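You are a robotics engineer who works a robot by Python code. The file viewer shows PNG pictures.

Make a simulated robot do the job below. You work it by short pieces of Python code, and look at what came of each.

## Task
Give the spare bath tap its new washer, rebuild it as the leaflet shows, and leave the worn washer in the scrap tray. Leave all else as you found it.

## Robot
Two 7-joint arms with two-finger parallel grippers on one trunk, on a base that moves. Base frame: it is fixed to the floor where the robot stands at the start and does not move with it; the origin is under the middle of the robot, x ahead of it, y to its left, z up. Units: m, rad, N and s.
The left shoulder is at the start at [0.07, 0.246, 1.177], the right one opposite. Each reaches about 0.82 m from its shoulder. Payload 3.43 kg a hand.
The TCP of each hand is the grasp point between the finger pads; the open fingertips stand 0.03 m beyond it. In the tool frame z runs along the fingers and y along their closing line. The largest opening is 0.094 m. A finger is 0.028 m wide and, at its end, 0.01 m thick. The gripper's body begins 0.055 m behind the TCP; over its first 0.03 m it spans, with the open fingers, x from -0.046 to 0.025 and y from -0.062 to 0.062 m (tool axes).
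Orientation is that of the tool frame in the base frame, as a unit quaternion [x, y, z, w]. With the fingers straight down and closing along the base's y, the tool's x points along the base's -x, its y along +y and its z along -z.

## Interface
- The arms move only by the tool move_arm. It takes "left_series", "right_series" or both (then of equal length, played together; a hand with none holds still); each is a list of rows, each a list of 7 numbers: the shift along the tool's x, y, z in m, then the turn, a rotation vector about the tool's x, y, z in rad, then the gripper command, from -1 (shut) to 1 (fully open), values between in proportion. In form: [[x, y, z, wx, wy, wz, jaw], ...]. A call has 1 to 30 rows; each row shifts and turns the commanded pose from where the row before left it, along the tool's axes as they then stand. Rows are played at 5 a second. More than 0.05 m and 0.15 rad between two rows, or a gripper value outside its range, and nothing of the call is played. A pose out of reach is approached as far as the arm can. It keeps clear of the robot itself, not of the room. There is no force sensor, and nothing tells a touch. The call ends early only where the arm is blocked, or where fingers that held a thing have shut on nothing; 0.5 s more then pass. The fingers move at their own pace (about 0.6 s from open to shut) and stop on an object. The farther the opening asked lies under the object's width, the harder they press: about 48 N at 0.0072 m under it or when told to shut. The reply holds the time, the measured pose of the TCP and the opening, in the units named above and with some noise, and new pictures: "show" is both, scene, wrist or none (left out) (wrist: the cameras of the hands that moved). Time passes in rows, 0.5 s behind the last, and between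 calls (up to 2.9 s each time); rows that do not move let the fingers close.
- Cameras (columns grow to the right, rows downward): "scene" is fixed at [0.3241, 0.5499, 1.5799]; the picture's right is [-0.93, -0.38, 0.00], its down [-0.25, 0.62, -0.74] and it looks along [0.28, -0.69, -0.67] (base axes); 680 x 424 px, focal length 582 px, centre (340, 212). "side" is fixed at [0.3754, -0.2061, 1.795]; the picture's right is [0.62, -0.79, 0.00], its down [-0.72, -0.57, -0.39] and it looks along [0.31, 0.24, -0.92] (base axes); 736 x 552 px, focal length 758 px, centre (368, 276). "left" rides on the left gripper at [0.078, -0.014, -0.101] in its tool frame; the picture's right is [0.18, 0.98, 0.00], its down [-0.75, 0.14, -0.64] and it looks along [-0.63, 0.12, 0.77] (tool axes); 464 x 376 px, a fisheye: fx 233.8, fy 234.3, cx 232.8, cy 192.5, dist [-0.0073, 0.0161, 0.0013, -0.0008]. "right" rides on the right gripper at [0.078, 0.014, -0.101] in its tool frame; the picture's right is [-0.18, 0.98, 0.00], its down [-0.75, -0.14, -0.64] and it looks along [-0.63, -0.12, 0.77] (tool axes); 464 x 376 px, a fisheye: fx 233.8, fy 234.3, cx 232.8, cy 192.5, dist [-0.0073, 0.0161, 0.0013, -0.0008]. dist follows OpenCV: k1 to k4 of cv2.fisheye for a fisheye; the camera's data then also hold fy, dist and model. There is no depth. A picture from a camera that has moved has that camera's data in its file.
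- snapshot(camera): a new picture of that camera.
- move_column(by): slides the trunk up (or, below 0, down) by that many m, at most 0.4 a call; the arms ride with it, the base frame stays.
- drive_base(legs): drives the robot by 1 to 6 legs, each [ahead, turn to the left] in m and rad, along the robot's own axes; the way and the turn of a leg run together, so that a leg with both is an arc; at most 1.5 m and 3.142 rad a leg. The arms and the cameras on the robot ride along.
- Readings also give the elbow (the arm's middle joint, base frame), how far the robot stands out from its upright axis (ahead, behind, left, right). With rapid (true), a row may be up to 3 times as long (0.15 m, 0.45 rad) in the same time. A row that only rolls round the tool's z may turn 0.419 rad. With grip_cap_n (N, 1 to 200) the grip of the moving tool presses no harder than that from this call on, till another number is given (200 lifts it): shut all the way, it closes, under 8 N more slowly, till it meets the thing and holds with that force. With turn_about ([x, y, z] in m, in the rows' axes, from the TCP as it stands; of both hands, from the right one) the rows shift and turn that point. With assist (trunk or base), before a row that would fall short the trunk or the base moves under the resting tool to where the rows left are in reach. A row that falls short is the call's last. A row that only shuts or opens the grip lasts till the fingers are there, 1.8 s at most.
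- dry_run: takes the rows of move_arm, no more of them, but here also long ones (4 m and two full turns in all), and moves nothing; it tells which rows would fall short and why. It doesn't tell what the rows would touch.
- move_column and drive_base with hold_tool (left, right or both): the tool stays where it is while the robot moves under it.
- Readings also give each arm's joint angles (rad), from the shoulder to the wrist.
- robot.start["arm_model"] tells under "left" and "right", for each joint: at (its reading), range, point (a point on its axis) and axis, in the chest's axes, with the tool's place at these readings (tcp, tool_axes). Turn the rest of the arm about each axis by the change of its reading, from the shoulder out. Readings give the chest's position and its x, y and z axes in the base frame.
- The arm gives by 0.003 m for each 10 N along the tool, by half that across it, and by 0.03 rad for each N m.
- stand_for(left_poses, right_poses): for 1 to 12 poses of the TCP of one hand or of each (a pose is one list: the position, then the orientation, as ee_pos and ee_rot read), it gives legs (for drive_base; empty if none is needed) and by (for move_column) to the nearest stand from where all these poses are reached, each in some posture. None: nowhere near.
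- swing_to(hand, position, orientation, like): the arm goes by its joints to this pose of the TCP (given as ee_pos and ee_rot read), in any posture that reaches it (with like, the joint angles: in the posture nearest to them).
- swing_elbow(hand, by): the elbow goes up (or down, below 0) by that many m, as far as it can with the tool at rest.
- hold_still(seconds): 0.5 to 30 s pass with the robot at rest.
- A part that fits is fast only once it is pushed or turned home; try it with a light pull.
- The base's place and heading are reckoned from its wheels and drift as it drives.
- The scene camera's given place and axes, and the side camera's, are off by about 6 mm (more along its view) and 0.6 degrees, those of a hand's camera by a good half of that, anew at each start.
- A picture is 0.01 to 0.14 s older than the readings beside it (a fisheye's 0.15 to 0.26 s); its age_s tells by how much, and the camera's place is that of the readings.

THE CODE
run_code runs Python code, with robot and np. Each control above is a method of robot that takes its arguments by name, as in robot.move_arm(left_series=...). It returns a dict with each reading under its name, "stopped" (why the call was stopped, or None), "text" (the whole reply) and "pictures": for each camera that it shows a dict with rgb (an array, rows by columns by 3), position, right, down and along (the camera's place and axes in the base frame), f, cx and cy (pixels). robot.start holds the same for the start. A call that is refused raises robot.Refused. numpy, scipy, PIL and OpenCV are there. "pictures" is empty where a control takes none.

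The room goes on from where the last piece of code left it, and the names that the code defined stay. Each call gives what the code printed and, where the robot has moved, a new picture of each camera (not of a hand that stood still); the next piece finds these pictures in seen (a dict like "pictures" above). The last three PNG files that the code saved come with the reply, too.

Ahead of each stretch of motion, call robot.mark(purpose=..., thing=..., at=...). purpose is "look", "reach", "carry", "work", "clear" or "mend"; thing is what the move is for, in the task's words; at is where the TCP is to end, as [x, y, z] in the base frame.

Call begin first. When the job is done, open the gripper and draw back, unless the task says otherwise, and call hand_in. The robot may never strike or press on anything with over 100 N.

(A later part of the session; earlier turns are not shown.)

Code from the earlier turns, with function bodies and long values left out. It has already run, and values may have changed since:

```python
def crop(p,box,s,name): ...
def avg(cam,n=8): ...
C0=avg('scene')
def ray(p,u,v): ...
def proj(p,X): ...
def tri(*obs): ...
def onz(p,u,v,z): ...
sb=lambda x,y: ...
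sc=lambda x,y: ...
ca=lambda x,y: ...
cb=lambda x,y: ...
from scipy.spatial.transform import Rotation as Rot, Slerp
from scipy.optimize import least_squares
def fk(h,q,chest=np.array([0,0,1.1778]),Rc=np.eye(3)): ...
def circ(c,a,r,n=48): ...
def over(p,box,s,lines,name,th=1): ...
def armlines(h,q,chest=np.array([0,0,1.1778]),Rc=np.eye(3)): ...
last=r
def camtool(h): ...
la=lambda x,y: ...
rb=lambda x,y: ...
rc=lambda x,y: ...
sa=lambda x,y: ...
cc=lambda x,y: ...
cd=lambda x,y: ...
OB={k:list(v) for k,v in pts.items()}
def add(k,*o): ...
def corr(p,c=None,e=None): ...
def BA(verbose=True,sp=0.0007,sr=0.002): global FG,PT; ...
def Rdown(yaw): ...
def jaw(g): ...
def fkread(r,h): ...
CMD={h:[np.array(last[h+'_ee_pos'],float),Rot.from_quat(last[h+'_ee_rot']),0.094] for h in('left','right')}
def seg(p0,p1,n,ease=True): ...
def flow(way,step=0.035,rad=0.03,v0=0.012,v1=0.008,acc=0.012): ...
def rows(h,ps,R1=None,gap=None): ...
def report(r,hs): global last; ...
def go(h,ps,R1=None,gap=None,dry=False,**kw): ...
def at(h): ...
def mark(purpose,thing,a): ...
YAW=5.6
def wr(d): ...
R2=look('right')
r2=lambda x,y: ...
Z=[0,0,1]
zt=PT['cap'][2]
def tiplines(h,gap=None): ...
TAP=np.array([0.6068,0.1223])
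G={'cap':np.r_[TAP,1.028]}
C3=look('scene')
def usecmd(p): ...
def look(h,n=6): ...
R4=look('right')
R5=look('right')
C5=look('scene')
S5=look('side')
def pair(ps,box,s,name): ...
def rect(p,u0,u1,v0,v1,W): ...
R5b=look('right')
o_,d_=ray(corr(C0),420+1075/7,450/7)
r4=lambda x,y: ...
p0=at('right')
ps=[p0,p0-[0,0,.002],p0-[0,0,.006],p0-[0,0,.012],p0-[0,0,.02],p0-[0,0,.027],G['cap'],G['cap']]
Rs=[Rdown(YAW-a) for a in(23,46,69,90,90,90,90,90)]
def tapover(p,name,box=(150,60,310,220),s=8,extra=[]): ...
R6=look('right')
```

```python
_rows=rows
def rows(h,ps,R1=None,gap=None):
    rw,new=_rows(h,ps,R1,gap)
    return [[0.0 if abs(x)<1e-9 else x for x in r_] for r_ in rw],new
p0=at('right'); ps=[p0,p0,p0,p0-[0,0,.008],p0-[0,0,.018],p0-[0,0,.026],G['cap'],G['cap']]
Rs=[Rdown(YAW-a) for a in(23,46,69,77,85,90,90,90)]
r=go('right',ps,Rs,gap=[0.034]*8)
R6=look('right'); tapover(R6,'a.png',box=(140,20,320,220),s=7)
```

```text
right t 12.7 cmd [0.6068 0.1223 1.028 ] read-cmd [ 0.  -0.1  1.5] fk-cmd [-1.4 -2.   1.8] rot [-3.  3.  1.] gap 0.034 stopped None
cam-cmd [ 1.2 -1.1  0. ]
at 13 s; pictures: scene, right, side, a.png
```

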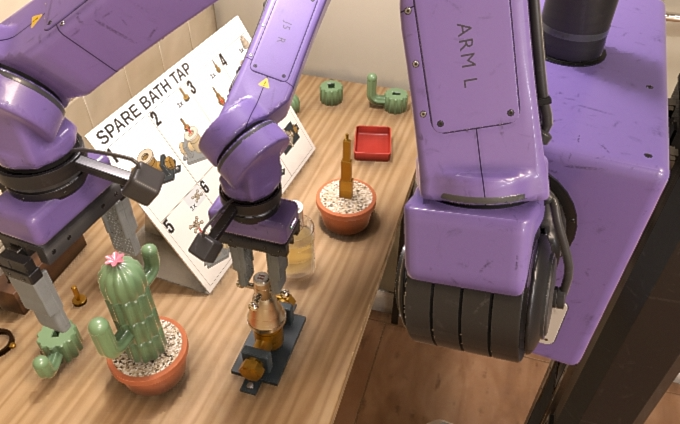

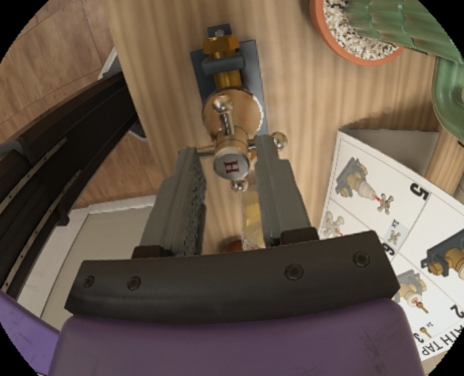

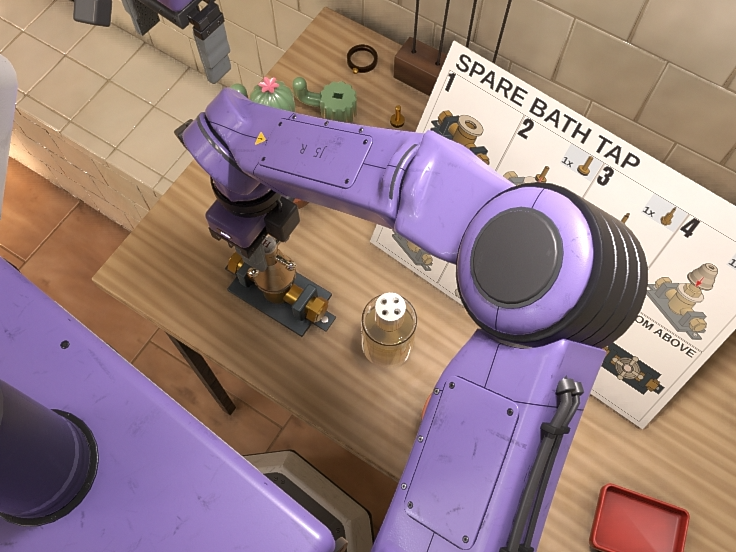

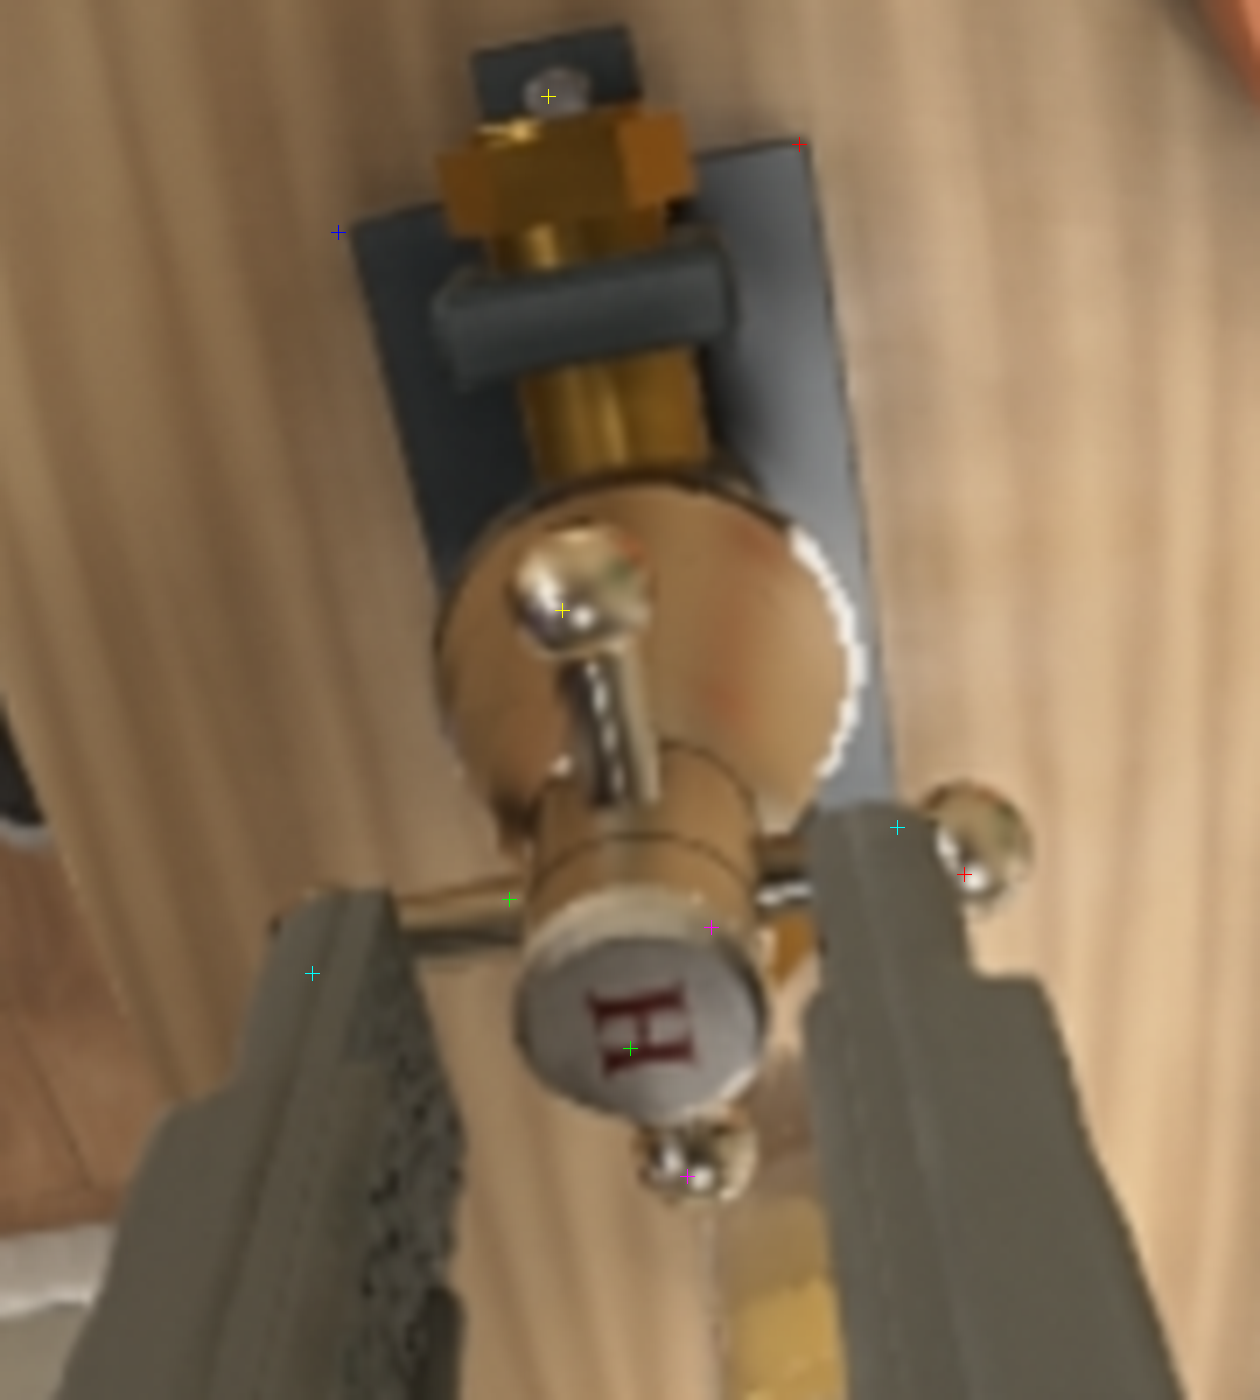

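```python
def pnp(p,obs,box,s,sr=0.002):
    X=np.array([PT[k] if isinstance(k,str) else k for k,_,_ in obs]); uv=np.array([[box[0]+x/s,box[1]+y/s] for _,x,y in obs])
    c=p['cmd'][0]
    def cam(x): return corr(p,e=np.r_[x[:3]+Rot.from_rotvec(x[3:]).apply(p['position']-c)-(p['position']-c),x[3:]])
    f=lambda x: np.r_[(proj(cam(x),X)-uv).ravel()/0.4,x[:3]/0.003,x[3:]/sr]
    sol=least_squares(f,np.zeros(6),x_scale=1e-3); sd=np.sqrt(np.diag(np.linalg.inv(sol.jac.T@sol.jac)))
    print('true-cmd',(sol.x*1000).round(1),'sd',(sd*1000).round(1),'res',(sol.fun[:-6]*.4).round(1)); return sol.x
o6=[('ball+y',582,588),('ball+x',975,845),('ball-y',696,1158),('plate-x+y',346,229),('plate+x+y',808,141),('screw+y',556,92)]
x6=pnp(R6,o6,(140,20),7)
x4=pnp(R4,[('ball+y',1050,851),('ball-x',548,520),('ball-y',224,985),('plate-x-y',107,280),('plate-x+y',1088,103),('plate+x+y',1140,627)],(160,50),9)
print(last['text'])
```

```text
true-cmd [-1.5 -1.   2.6  2.5 -1.4 -0.4] sd [0.2 0.3 0.5 1.7 1.6 1.8] res [-0.5  0.2 -0.1  0.9  0.5 -0.6  0.4 -0.5 -0.3 -0.3  0.2 -0.1]
true-cmd [-0.3  0.   0.7 -0.   0.1  0.3] sd [0.3 0.2 0.6 1.5 1.6 1.7] res [ 0.   0.1 -0.2 -0.2  0.2  0.2  0.  -0.  -0.   0.1  0.  -0.2]
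time: 12.7
left_ee_pos: [0.6895, 0.2906, 1.1696]
left_ee_rot: [-0.002, 1.0, -0.001, 0.0]
left_finger_gap: 0.094
left_joint angles: [2.958, -0.281, -0.267, 2.075, 0.698, -1.164, -0.122]
left_elbow: [0.4165, 0.1727, 1.5205]
right_ee_pos: [0.6068, 0.1222, 1.0295]
right_ee_rot: [0.671, 0.741, -0.002, 0.0]
right_finger_gap: 0.034
right_joint angles: [2.082, -0.148, 1.131, 1.714, 1.735, 1.232, -0.4]
right_elbow: [0.5921, -0.1778, 1.3709]
right joints allow a turn about the tool's z of: [3.491, -2.618]
trunk travel left (down, up): [-0.827, 0.013]
robot x, y, heading: [0.2661, -0.0011, 0.004]
stands out: [0.473, 0.272, 0.351, 0.309]
chest position: [0.2688, -0.0006, 1.2479]
chest axes: [[1.0, 0.0027, -0.0002], [-0.0027, 1.0, -0.0001], [0.0002, 0.0001, 1.0]]
at 13 s; pictures: none, as the robot has not moved
```

```python
CMD['right'][0]=CMD['right'][0]+[-0.0013,-0.0005,0.0015]
TAP=np.array([0.6070,0.1224]); G['cap']=np.r_[TAP,1.028]
mark('work','cap of the spare bath tap',G['cap'])
def yaw(h):
    R=CMD[h][1]; v=-R.apply([1,0,0]); return np.degrees(np.arctan2(v[1],v[0]))
p=G['cap']; y0=YAW-90
ps=[p,p,p+[0,0,.001]]+[p+[0,0,.001]]*6
Rs=[Rdown(y0+a) for a in(0,0,8,24,42,60,77,90,90)]
r=go('right',ps,Rs,gap=[0.034]+[0]*8)
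R7=look('right');C7=look('scene')
pair([R4,R7],(175,90,285,210),8,'a.png'); pair([C3,C7],(232,252,296,342),12,'b.png')
```

```text
right t 15.4 cmd [0.607  0.1224 1.029 ] read-cmd [-0.9 -0.8 -2. ] fk-cmd [-0.5 -1.7 -1. ] rot [0. 0. 4.] gap 0.0207 stopped None
cam-cmd [ 0.6 -0.  -2.2]
at 15 s; pictures: scene, right, side, a.png, b.png
```

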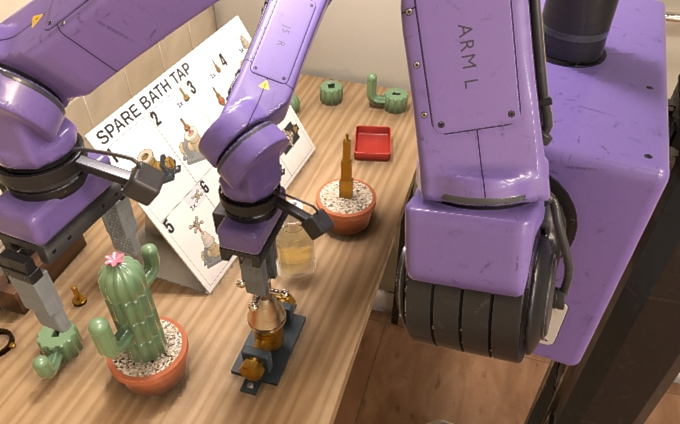

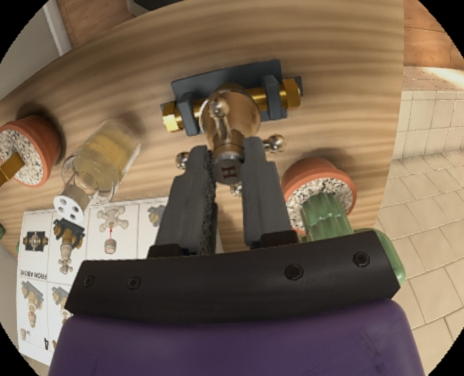

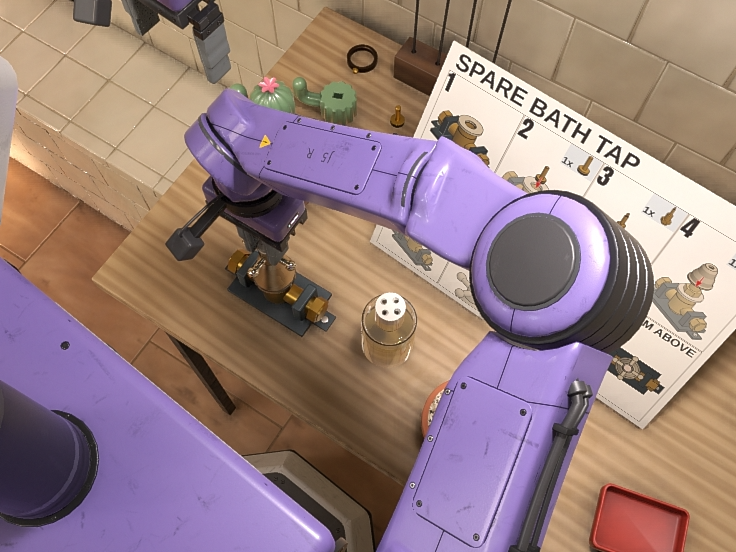

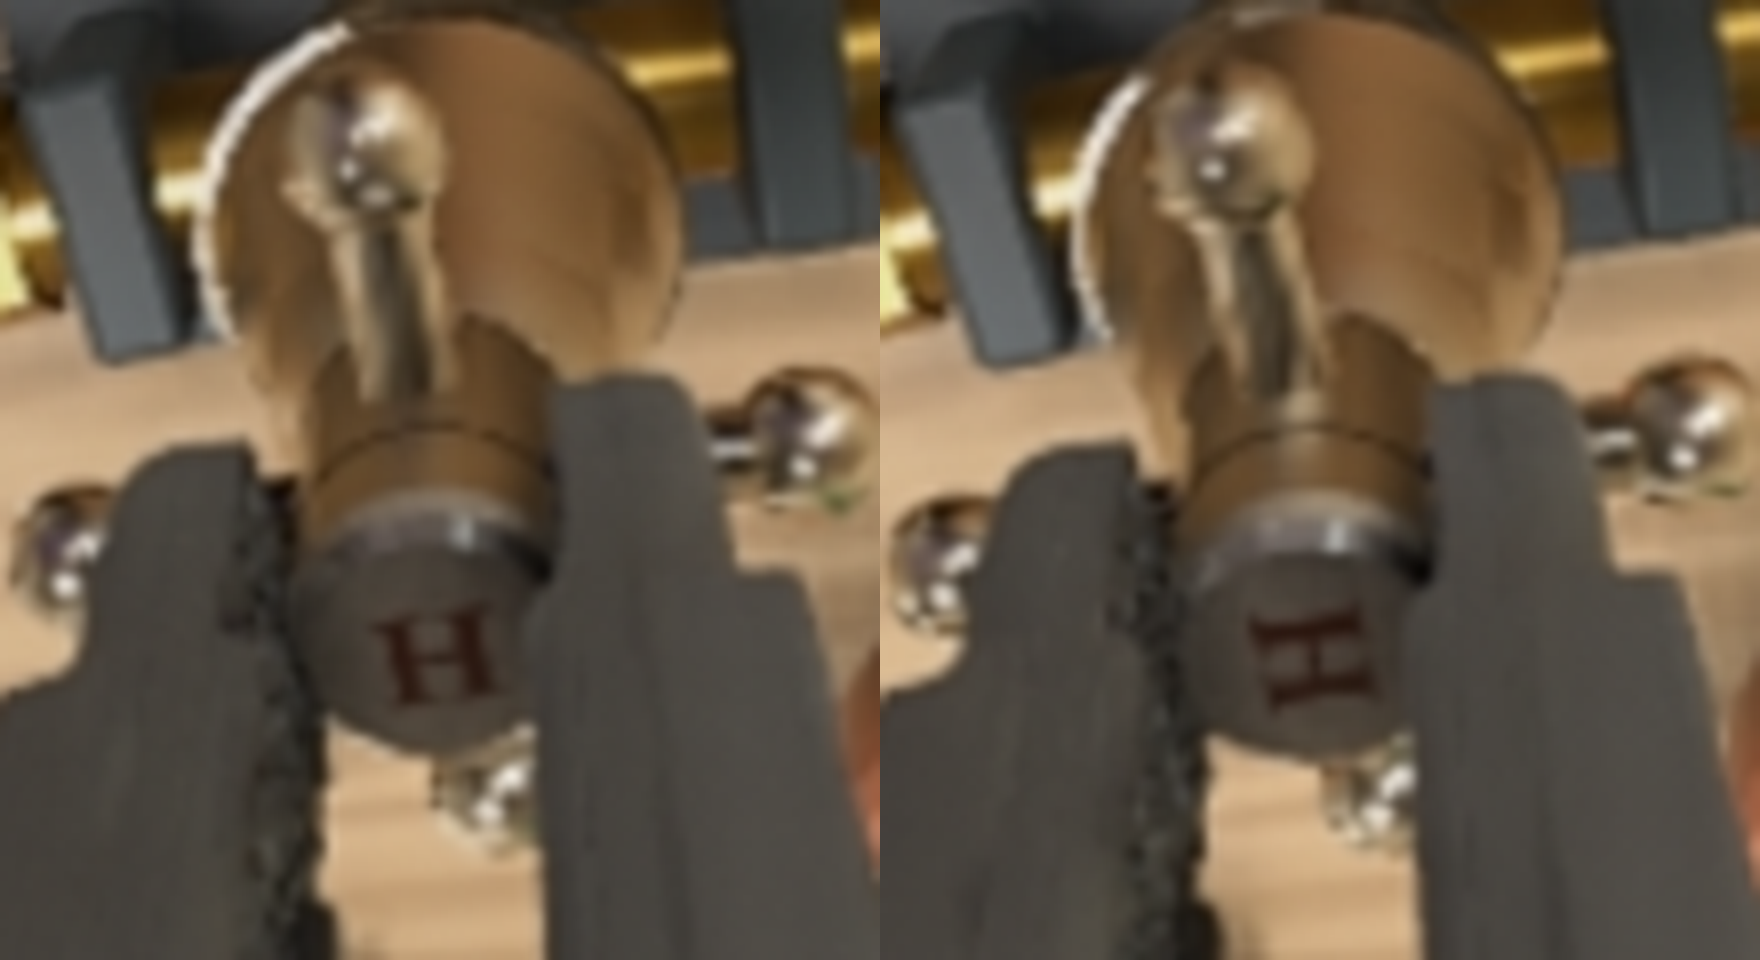

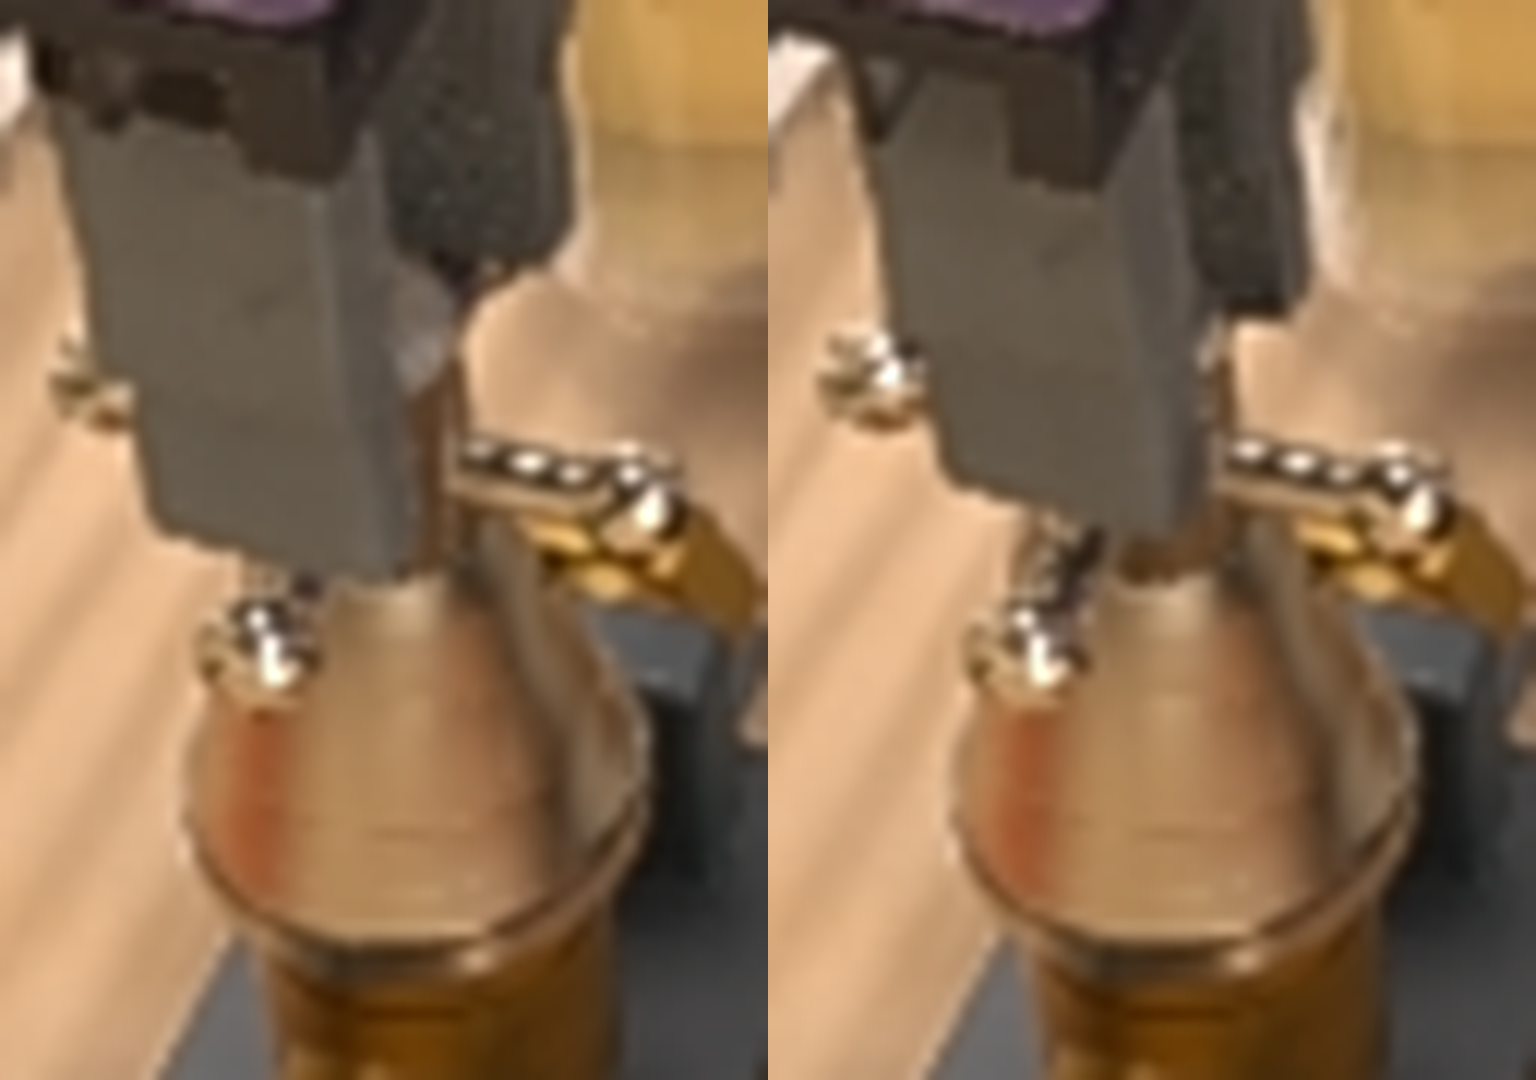

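```python
print([l for l in last['text'].split('\n') if 'allow' in l])
ps=[p+[0,0,.001+.004*k/6] for k in range(1,7)]; ps.append(ps[-1])
Rs=[Rdown(YAW+7.5*k) for k in(1,2,3,4,5,6,6)]
r=go('right',ps,Rs)
print([l for l in last['text'].split('\n') if 'allow' in l])
R8=look('right');C8=look('scene')
pair([R7,R8],(175,90,285,210),8,'a.png'); pair([C7,C8],(232,252,296,342),12,'b.png')
```

```text
["right joints allow a turn about the tool's z of: [5.061, -1.047]"]
right t 17.0 cmd [0.607  0.1224 1.033 ] read-cmd [-0.8 -0.9 -5.8] fk-cmd [ 1.1 -0.3 -4.6] rot [-4.  5.  1.] gap 0.0207 stopped None
["right joints allow a turn about the tool's z of: [5.76, -0.175]"]
cam-cmd [ 1.6 -0.3 -6. ]
at 17 s; pictures: scene, right, side, a.png, b.png
```

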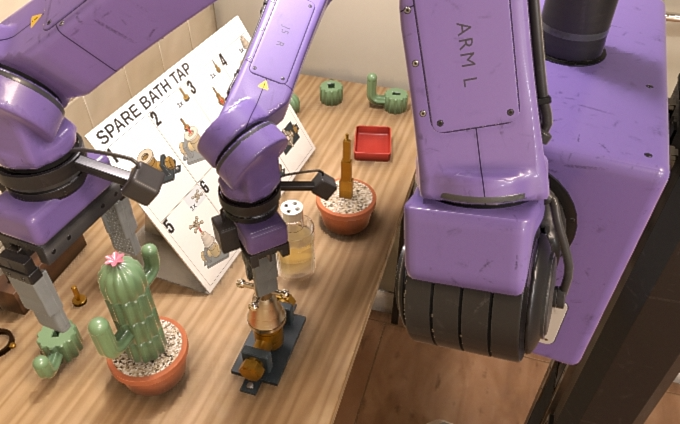

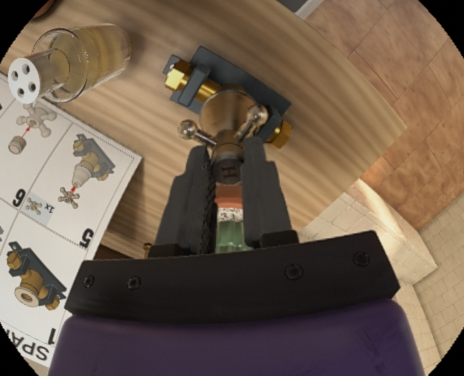

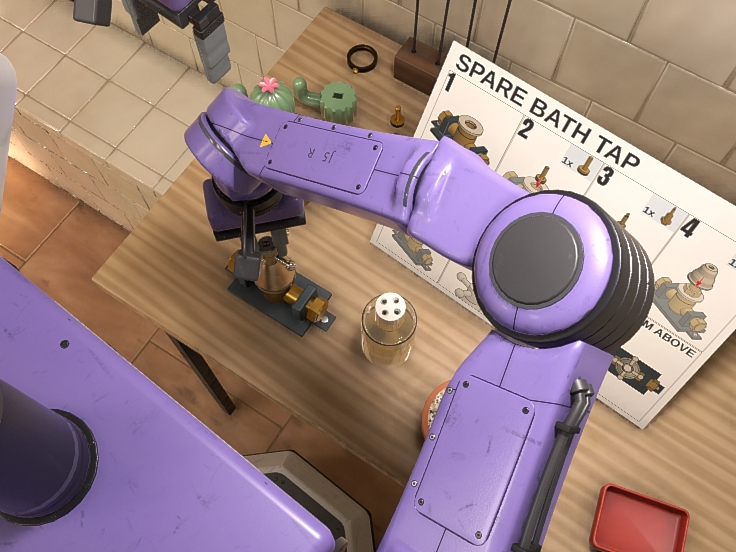

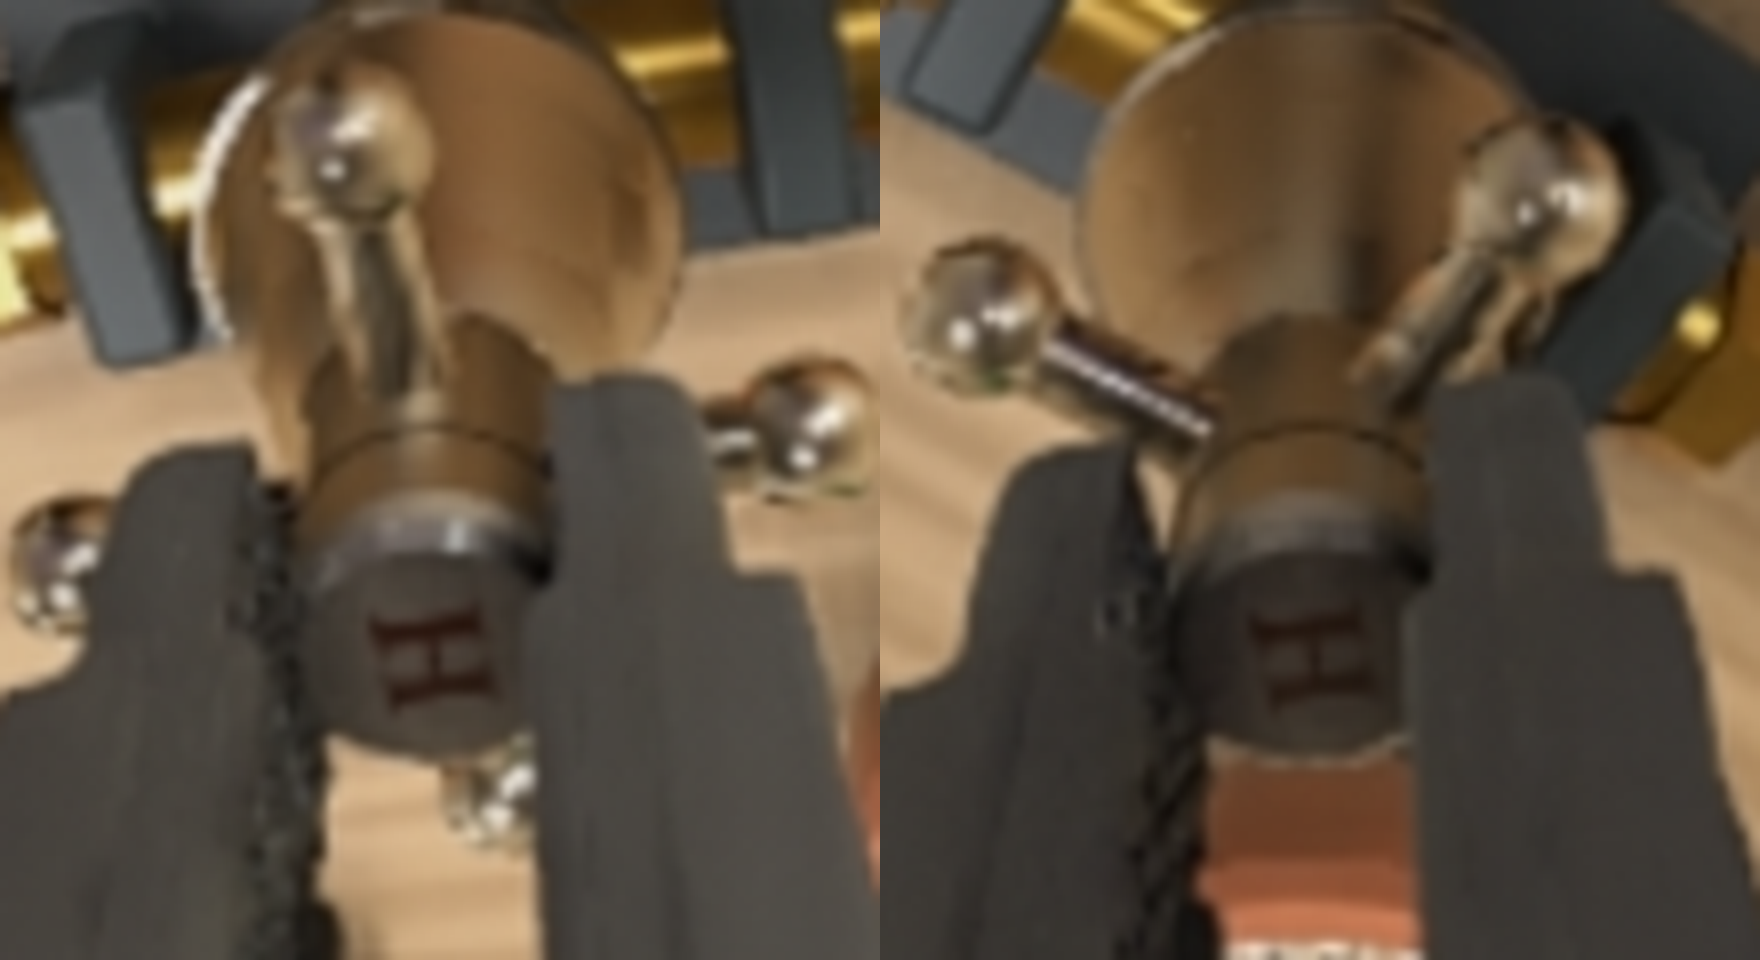

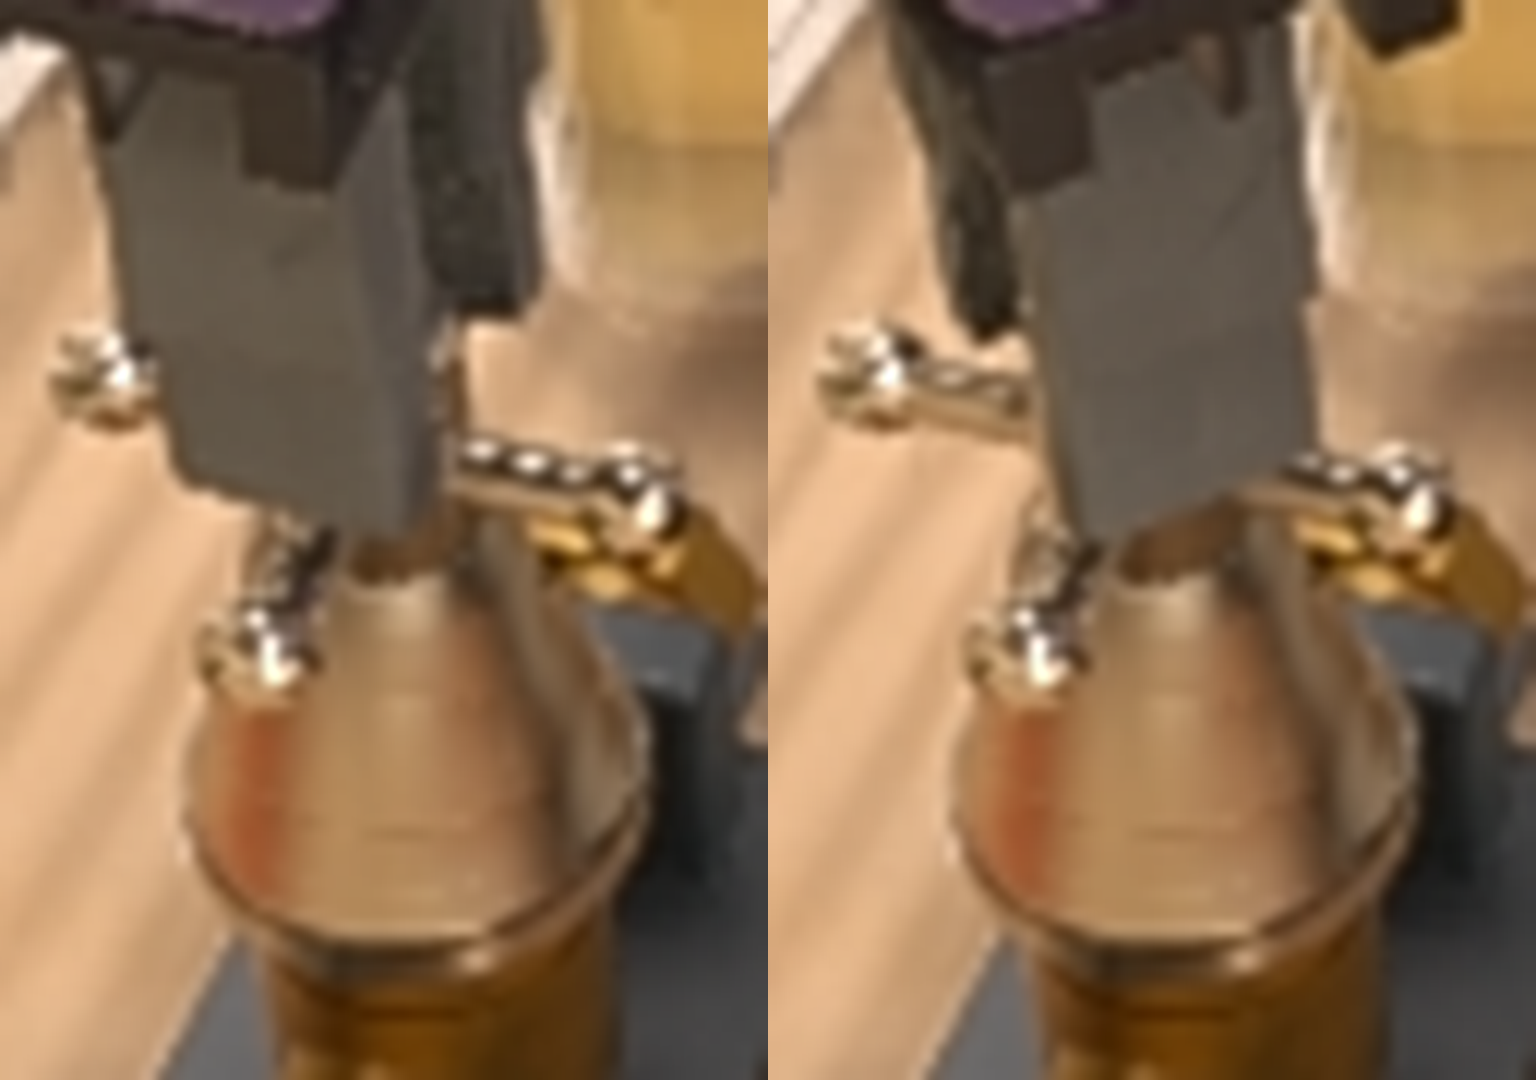

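```python
def rollR(y0,y1,step=23.5):
    n=int(np.ceil(abs(y1-y0)/step)); return [Rdown(a) for a in np.linspace(y0,y1,n+1)[1:]]
yA=YAW+45; yB=yA-315
Rs=[Rdown(yA)]*2+rollR(yA,yB); ps=[p]*len(Rs); gs=[0]+[0.033]*(len(Rs)-1)
rw,_=rows('right',ps,Rs,gs); d=robot.dry_run(right_series=rw)['text']; print(d)
if 'every row' in d:
    r=go('right',ps,Rs,gs)
    if not r['stopped']:
        y=yB
        for k in range(3):
            Rs=rollR(y,y+105); ps=[p+[0,0,.004]]*len(Rs)
            if k==0: Rs=[Rdown(y)]*2+Rs; ps=[p,p+[0,0,.004]]+ps
            r=go('right',ps,Rs,[0]*len(Rs)); y+=105
            R9=look('right'); dz=(r['right_ee_pos'][2]-at('right')[2]+R9['raw']['position'][2]-R9['position'][2])/2
            print('turned',135+y-yB,'dz',dz)
            if r['stopped'] or dz>-0.002: break
        C9=look('scene')
        pair([R8,R9],(175,90,285,210),8,'a.png'); pair([C8,C9],(232,252,296,342),12,'b.png')
```

```text
every row is in reach
right t 21.2 cmd [0.607  0.1224 1.028 ] read-cmd [-0.2 -1.  -1. ] fk-cmd [ 0.8 -0.9 -0.1] rot [-1. -4. -0.] gap 0.0325 stopped None
right t 23.7 cmd [0.607  0.1224 1.032 ] read-cmd [ 0.5 -0.5 -4. ] fk-cmd [ 0.7 -1.5 -4.2] rot [-2. -0.  7.] gap 0.0205 stopped None
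cam-cmd [ 0.2 -1.6 -3.7]
turned 240.0 dz -0.00385000000000002
right t 25.2 cmd [0.607  0.1224 1.032 ] read-cmd [ 1.4 -0.4 -2.5] fk-cmd [ 0.5 -0.1 -3.3] rot [-2.  1.  5.] gap 0.0205 stopped None
cam-cmd [ 0.6 -1.9 -2.6]
turned 345.0 dz -0.002549999999999941
right t 26.8 cmd [0.607  0.1224 1.032 ] read-cmd [ 0.5  0.4 -3.6] fk-cmd [ 1.4 -0.3 -3.5] rot [ 1. -2.  4.] gap 0.0205 stopped None
cam-cmd [ 1.1  1.2 -2.8]
turned 450.0 dz -0.0031999999999999806
at 27 s; pictures: scene, side, a.png, b.png
```

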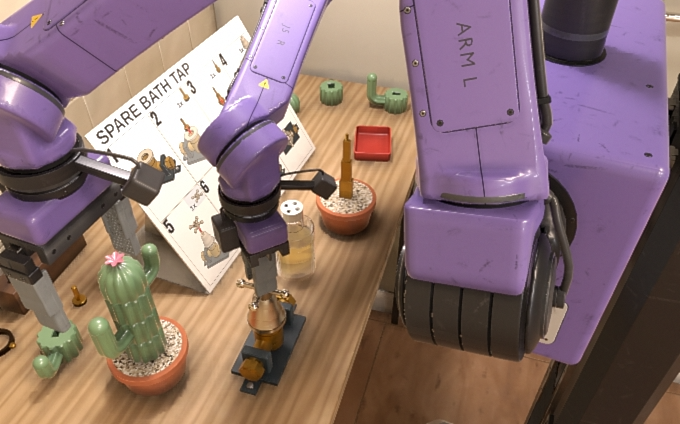

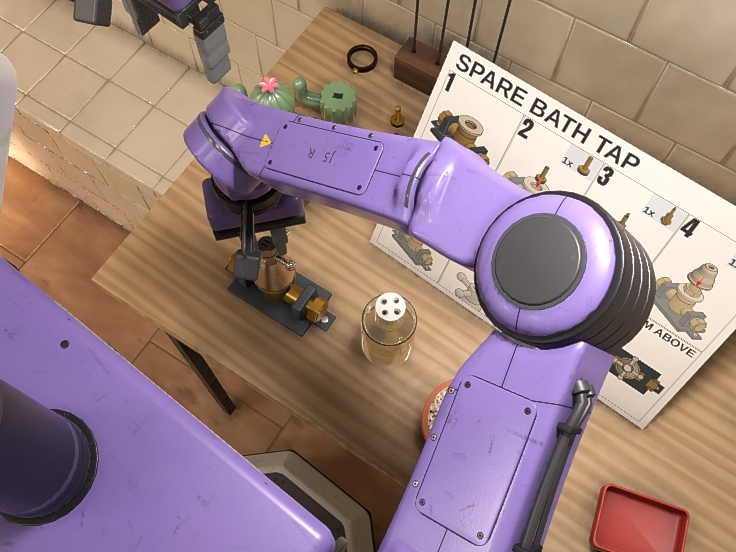

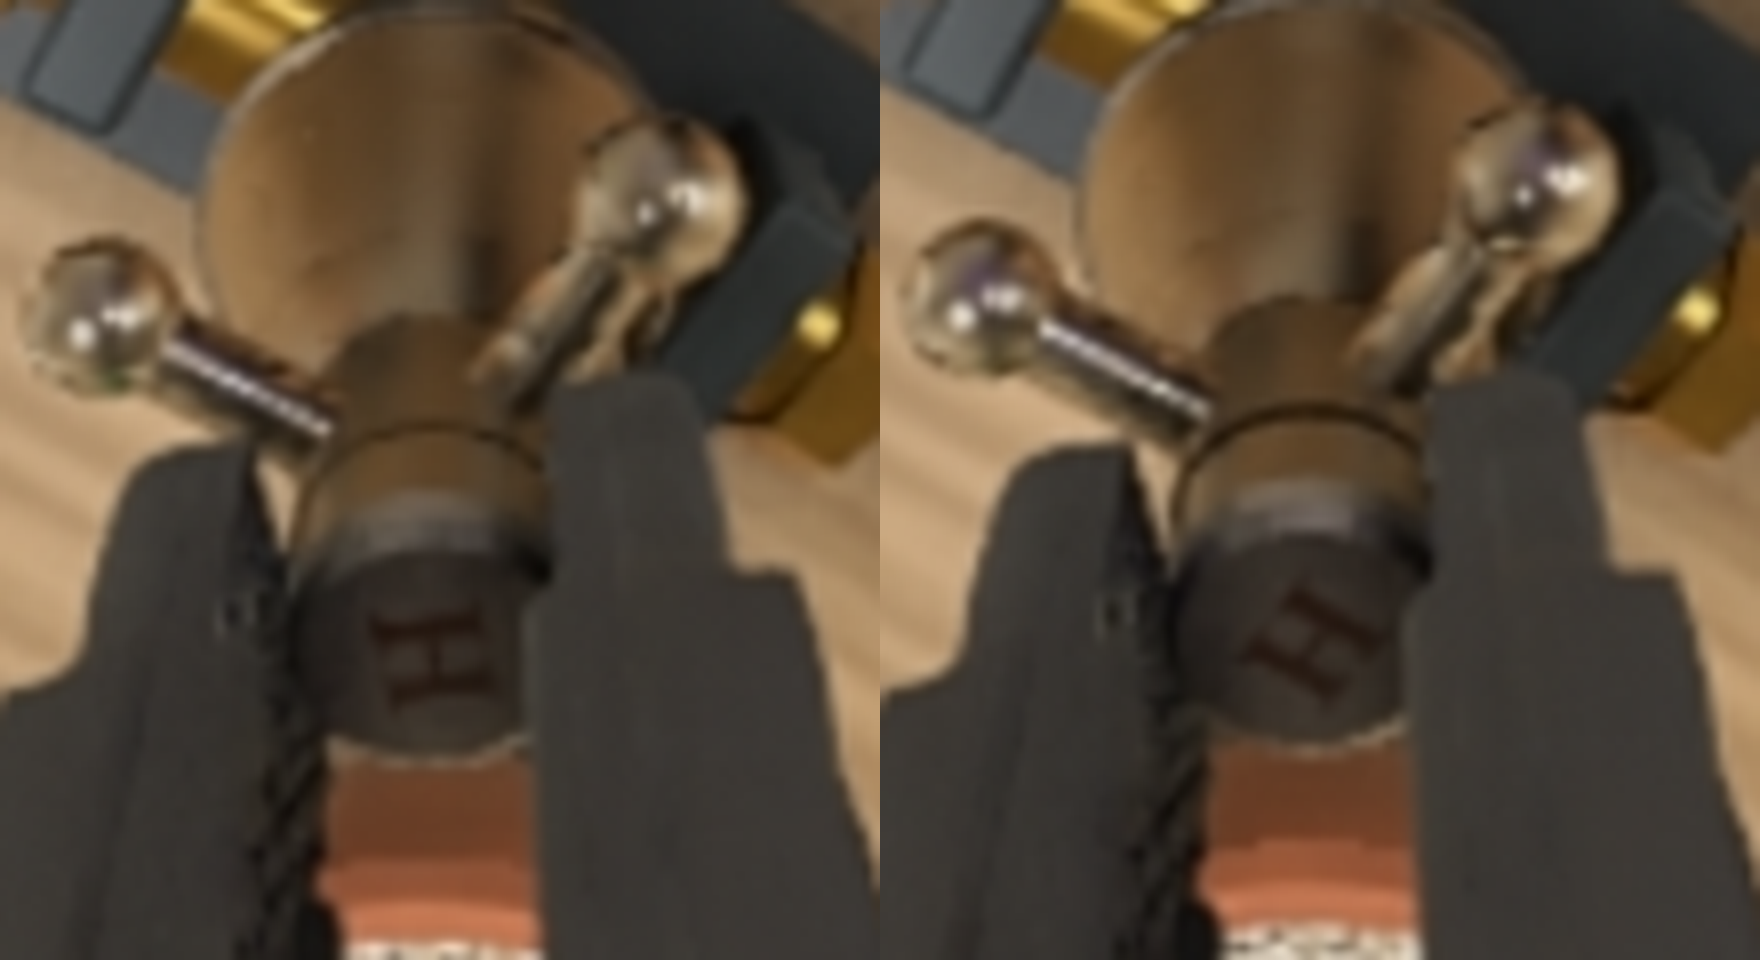

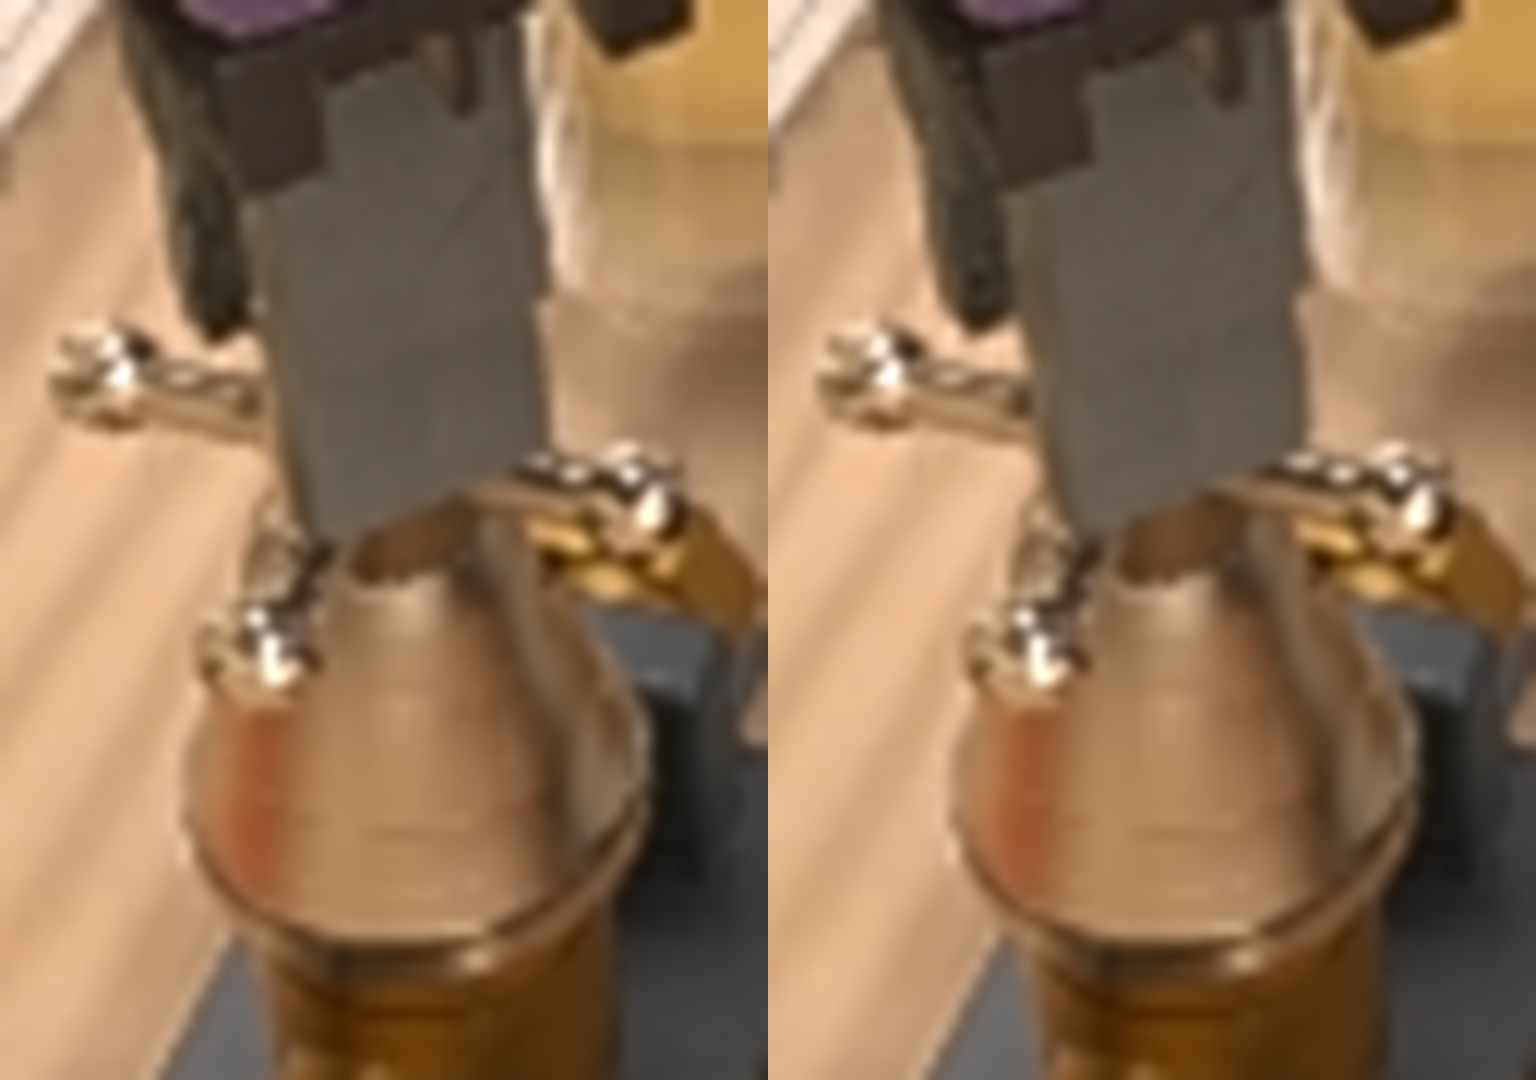

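```python
def stroke_off(p,open_gap,total,pre=.004,span=315,parts=3,thr=-0.0018):
    global R9
    yA=round(yaw('right'),3); yB=YAW+45-span
    Rs=[Rdown(yA)]*2+rollR(yA,yB); r=go('right',[p]*len(Rs),Rs,[0]+[open_gap]*(len(Rs)-1))
    if r['stopped']: return
    y=yB; pics=[]
    for k in range(parts):
        Rs=rollR(y,y+span/parts); ps=[p+[0,0,pre]]*len(Rs)
        if k==0: Rs=[Rdown(y)]*2+Rs; ps=[p,p+[0,0,pre]]+ps
        r=go('right',ps,Rs,[0]*len(Rs)); y+=span/parts
        R9=look('right'); pics.append(R9); dz=(r['right_ee_pos'][2]-at('right')[2]+R9['raw']['position'][2]-R9['position'][2])/2
        print('turned',total+y-yB,'yaw',y,'dz',round(dz,4))
        if r['stopped'] or dz>thr: break
    return pics,y
Rprev=R9
pics,y=stroke_off(p,0.033,450,pre=.005)
pair([Rprev]+pics,(195,115,265,205),7,'a.png')
```

```text
right t 31.0 cmd [0.607  0.1224 1.028 ] read-cmd [ 1.9  0.2 -1.6] fk-cmd [ 1.5  0.2 -1. ] rot [ 4. -1.  1.] gap 0.0325 stopped None
right t 33.5 cmd [0.607  0.1224 1.033 ] read-cmd [-1.  -1.4 -4.8] fk-cmd [-0.9 -0.9 -4.8] rot [-3.  4.  4.] gap 0.0207 stopped None
cam-cmd [ 1.  -1.5 -6.1]
turned 555.0 yaw -159.39999999999998 dz -0.0054
right t 35.0 cmd [0.607  0.1224 1.033 ] read-cmd [ 1.9 -1.3 -6.6] fk-cmd [ 2.5 -2.8 -4.9] rot [-1.  3.  7.] gap 0.0207 stopped None
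cam-cmd [ 2.2 -0.5 -5.3]
turned 660.0 yaw -54.39999999999998 dz -0.0059
right t 36.6 cmd [0.607  0.1224 1.033 ] read-cmd [ 1.6  0.7 -4.7] fk-cmd [ 2.  -0.1 -4.8] rot [ 0.  0. -3.] gap 0.0207 stopped None
cam-cmd [ 1.1  0.3 -5.1]
turned 765.0 yaw 50.60000000000002 dz -0.0049
at 37 s; pictures: scene, side, a.png
```

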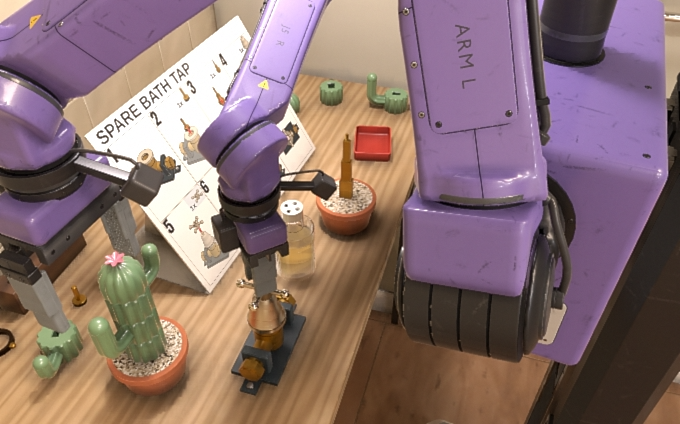

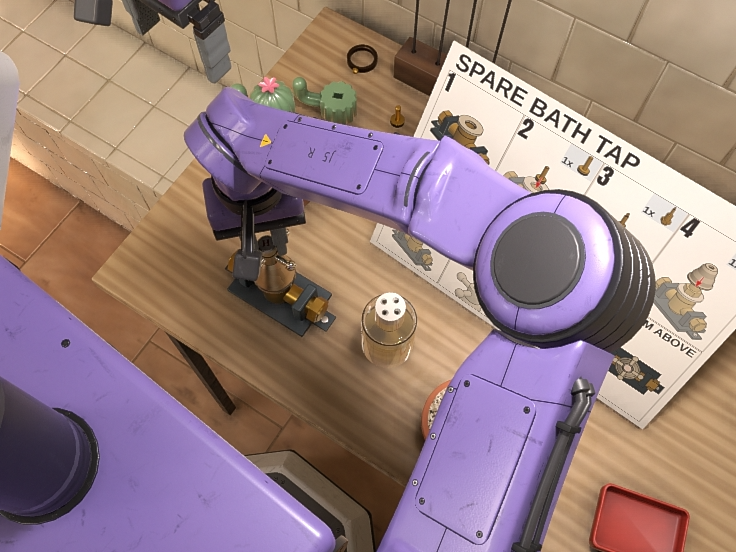

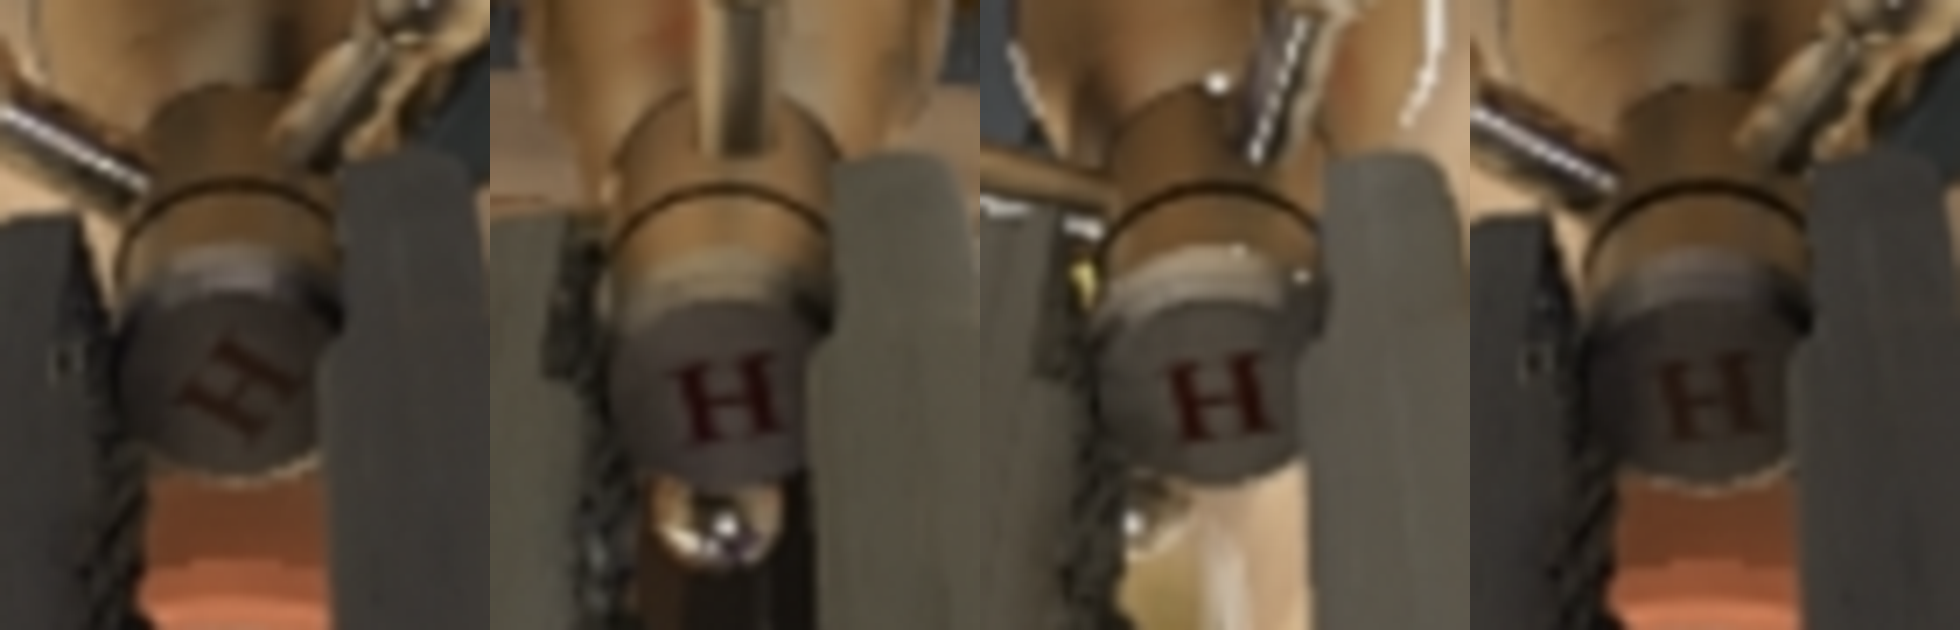

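```python
Rprev=R9
pics,y=stroke_off(p,0.033,765,pre=.005,parts=1,thr=-0.0025)
pair([Rprev]+pics,(185,105,275,215),8,'a.png')
```

```text
right t 40.6 cmd [0.607  0.1224 1.028 ] read-cmd [ 0.1 -0.7 -2. ] fk-cmd [ 1.5 -0.4 -1. ] rot [ 3. -3. -6.] gap 0.0326 stopped None
right t 44.9 cmd [0.607  0.1224 1.033 ] read-cmd [ 1.1 -0.4 -4.6] fk-cmd [ 0.4 -0.9 -5. ] rot [ 0.  0. -3.] gap 0.0206 stopped None
cam-cmd [ 1.1 -0.  -4.7]
turned 1080.0 yaw 50.60000000000002 dz -0.0046
at 45 s; pictures: scene, side, a.png
```

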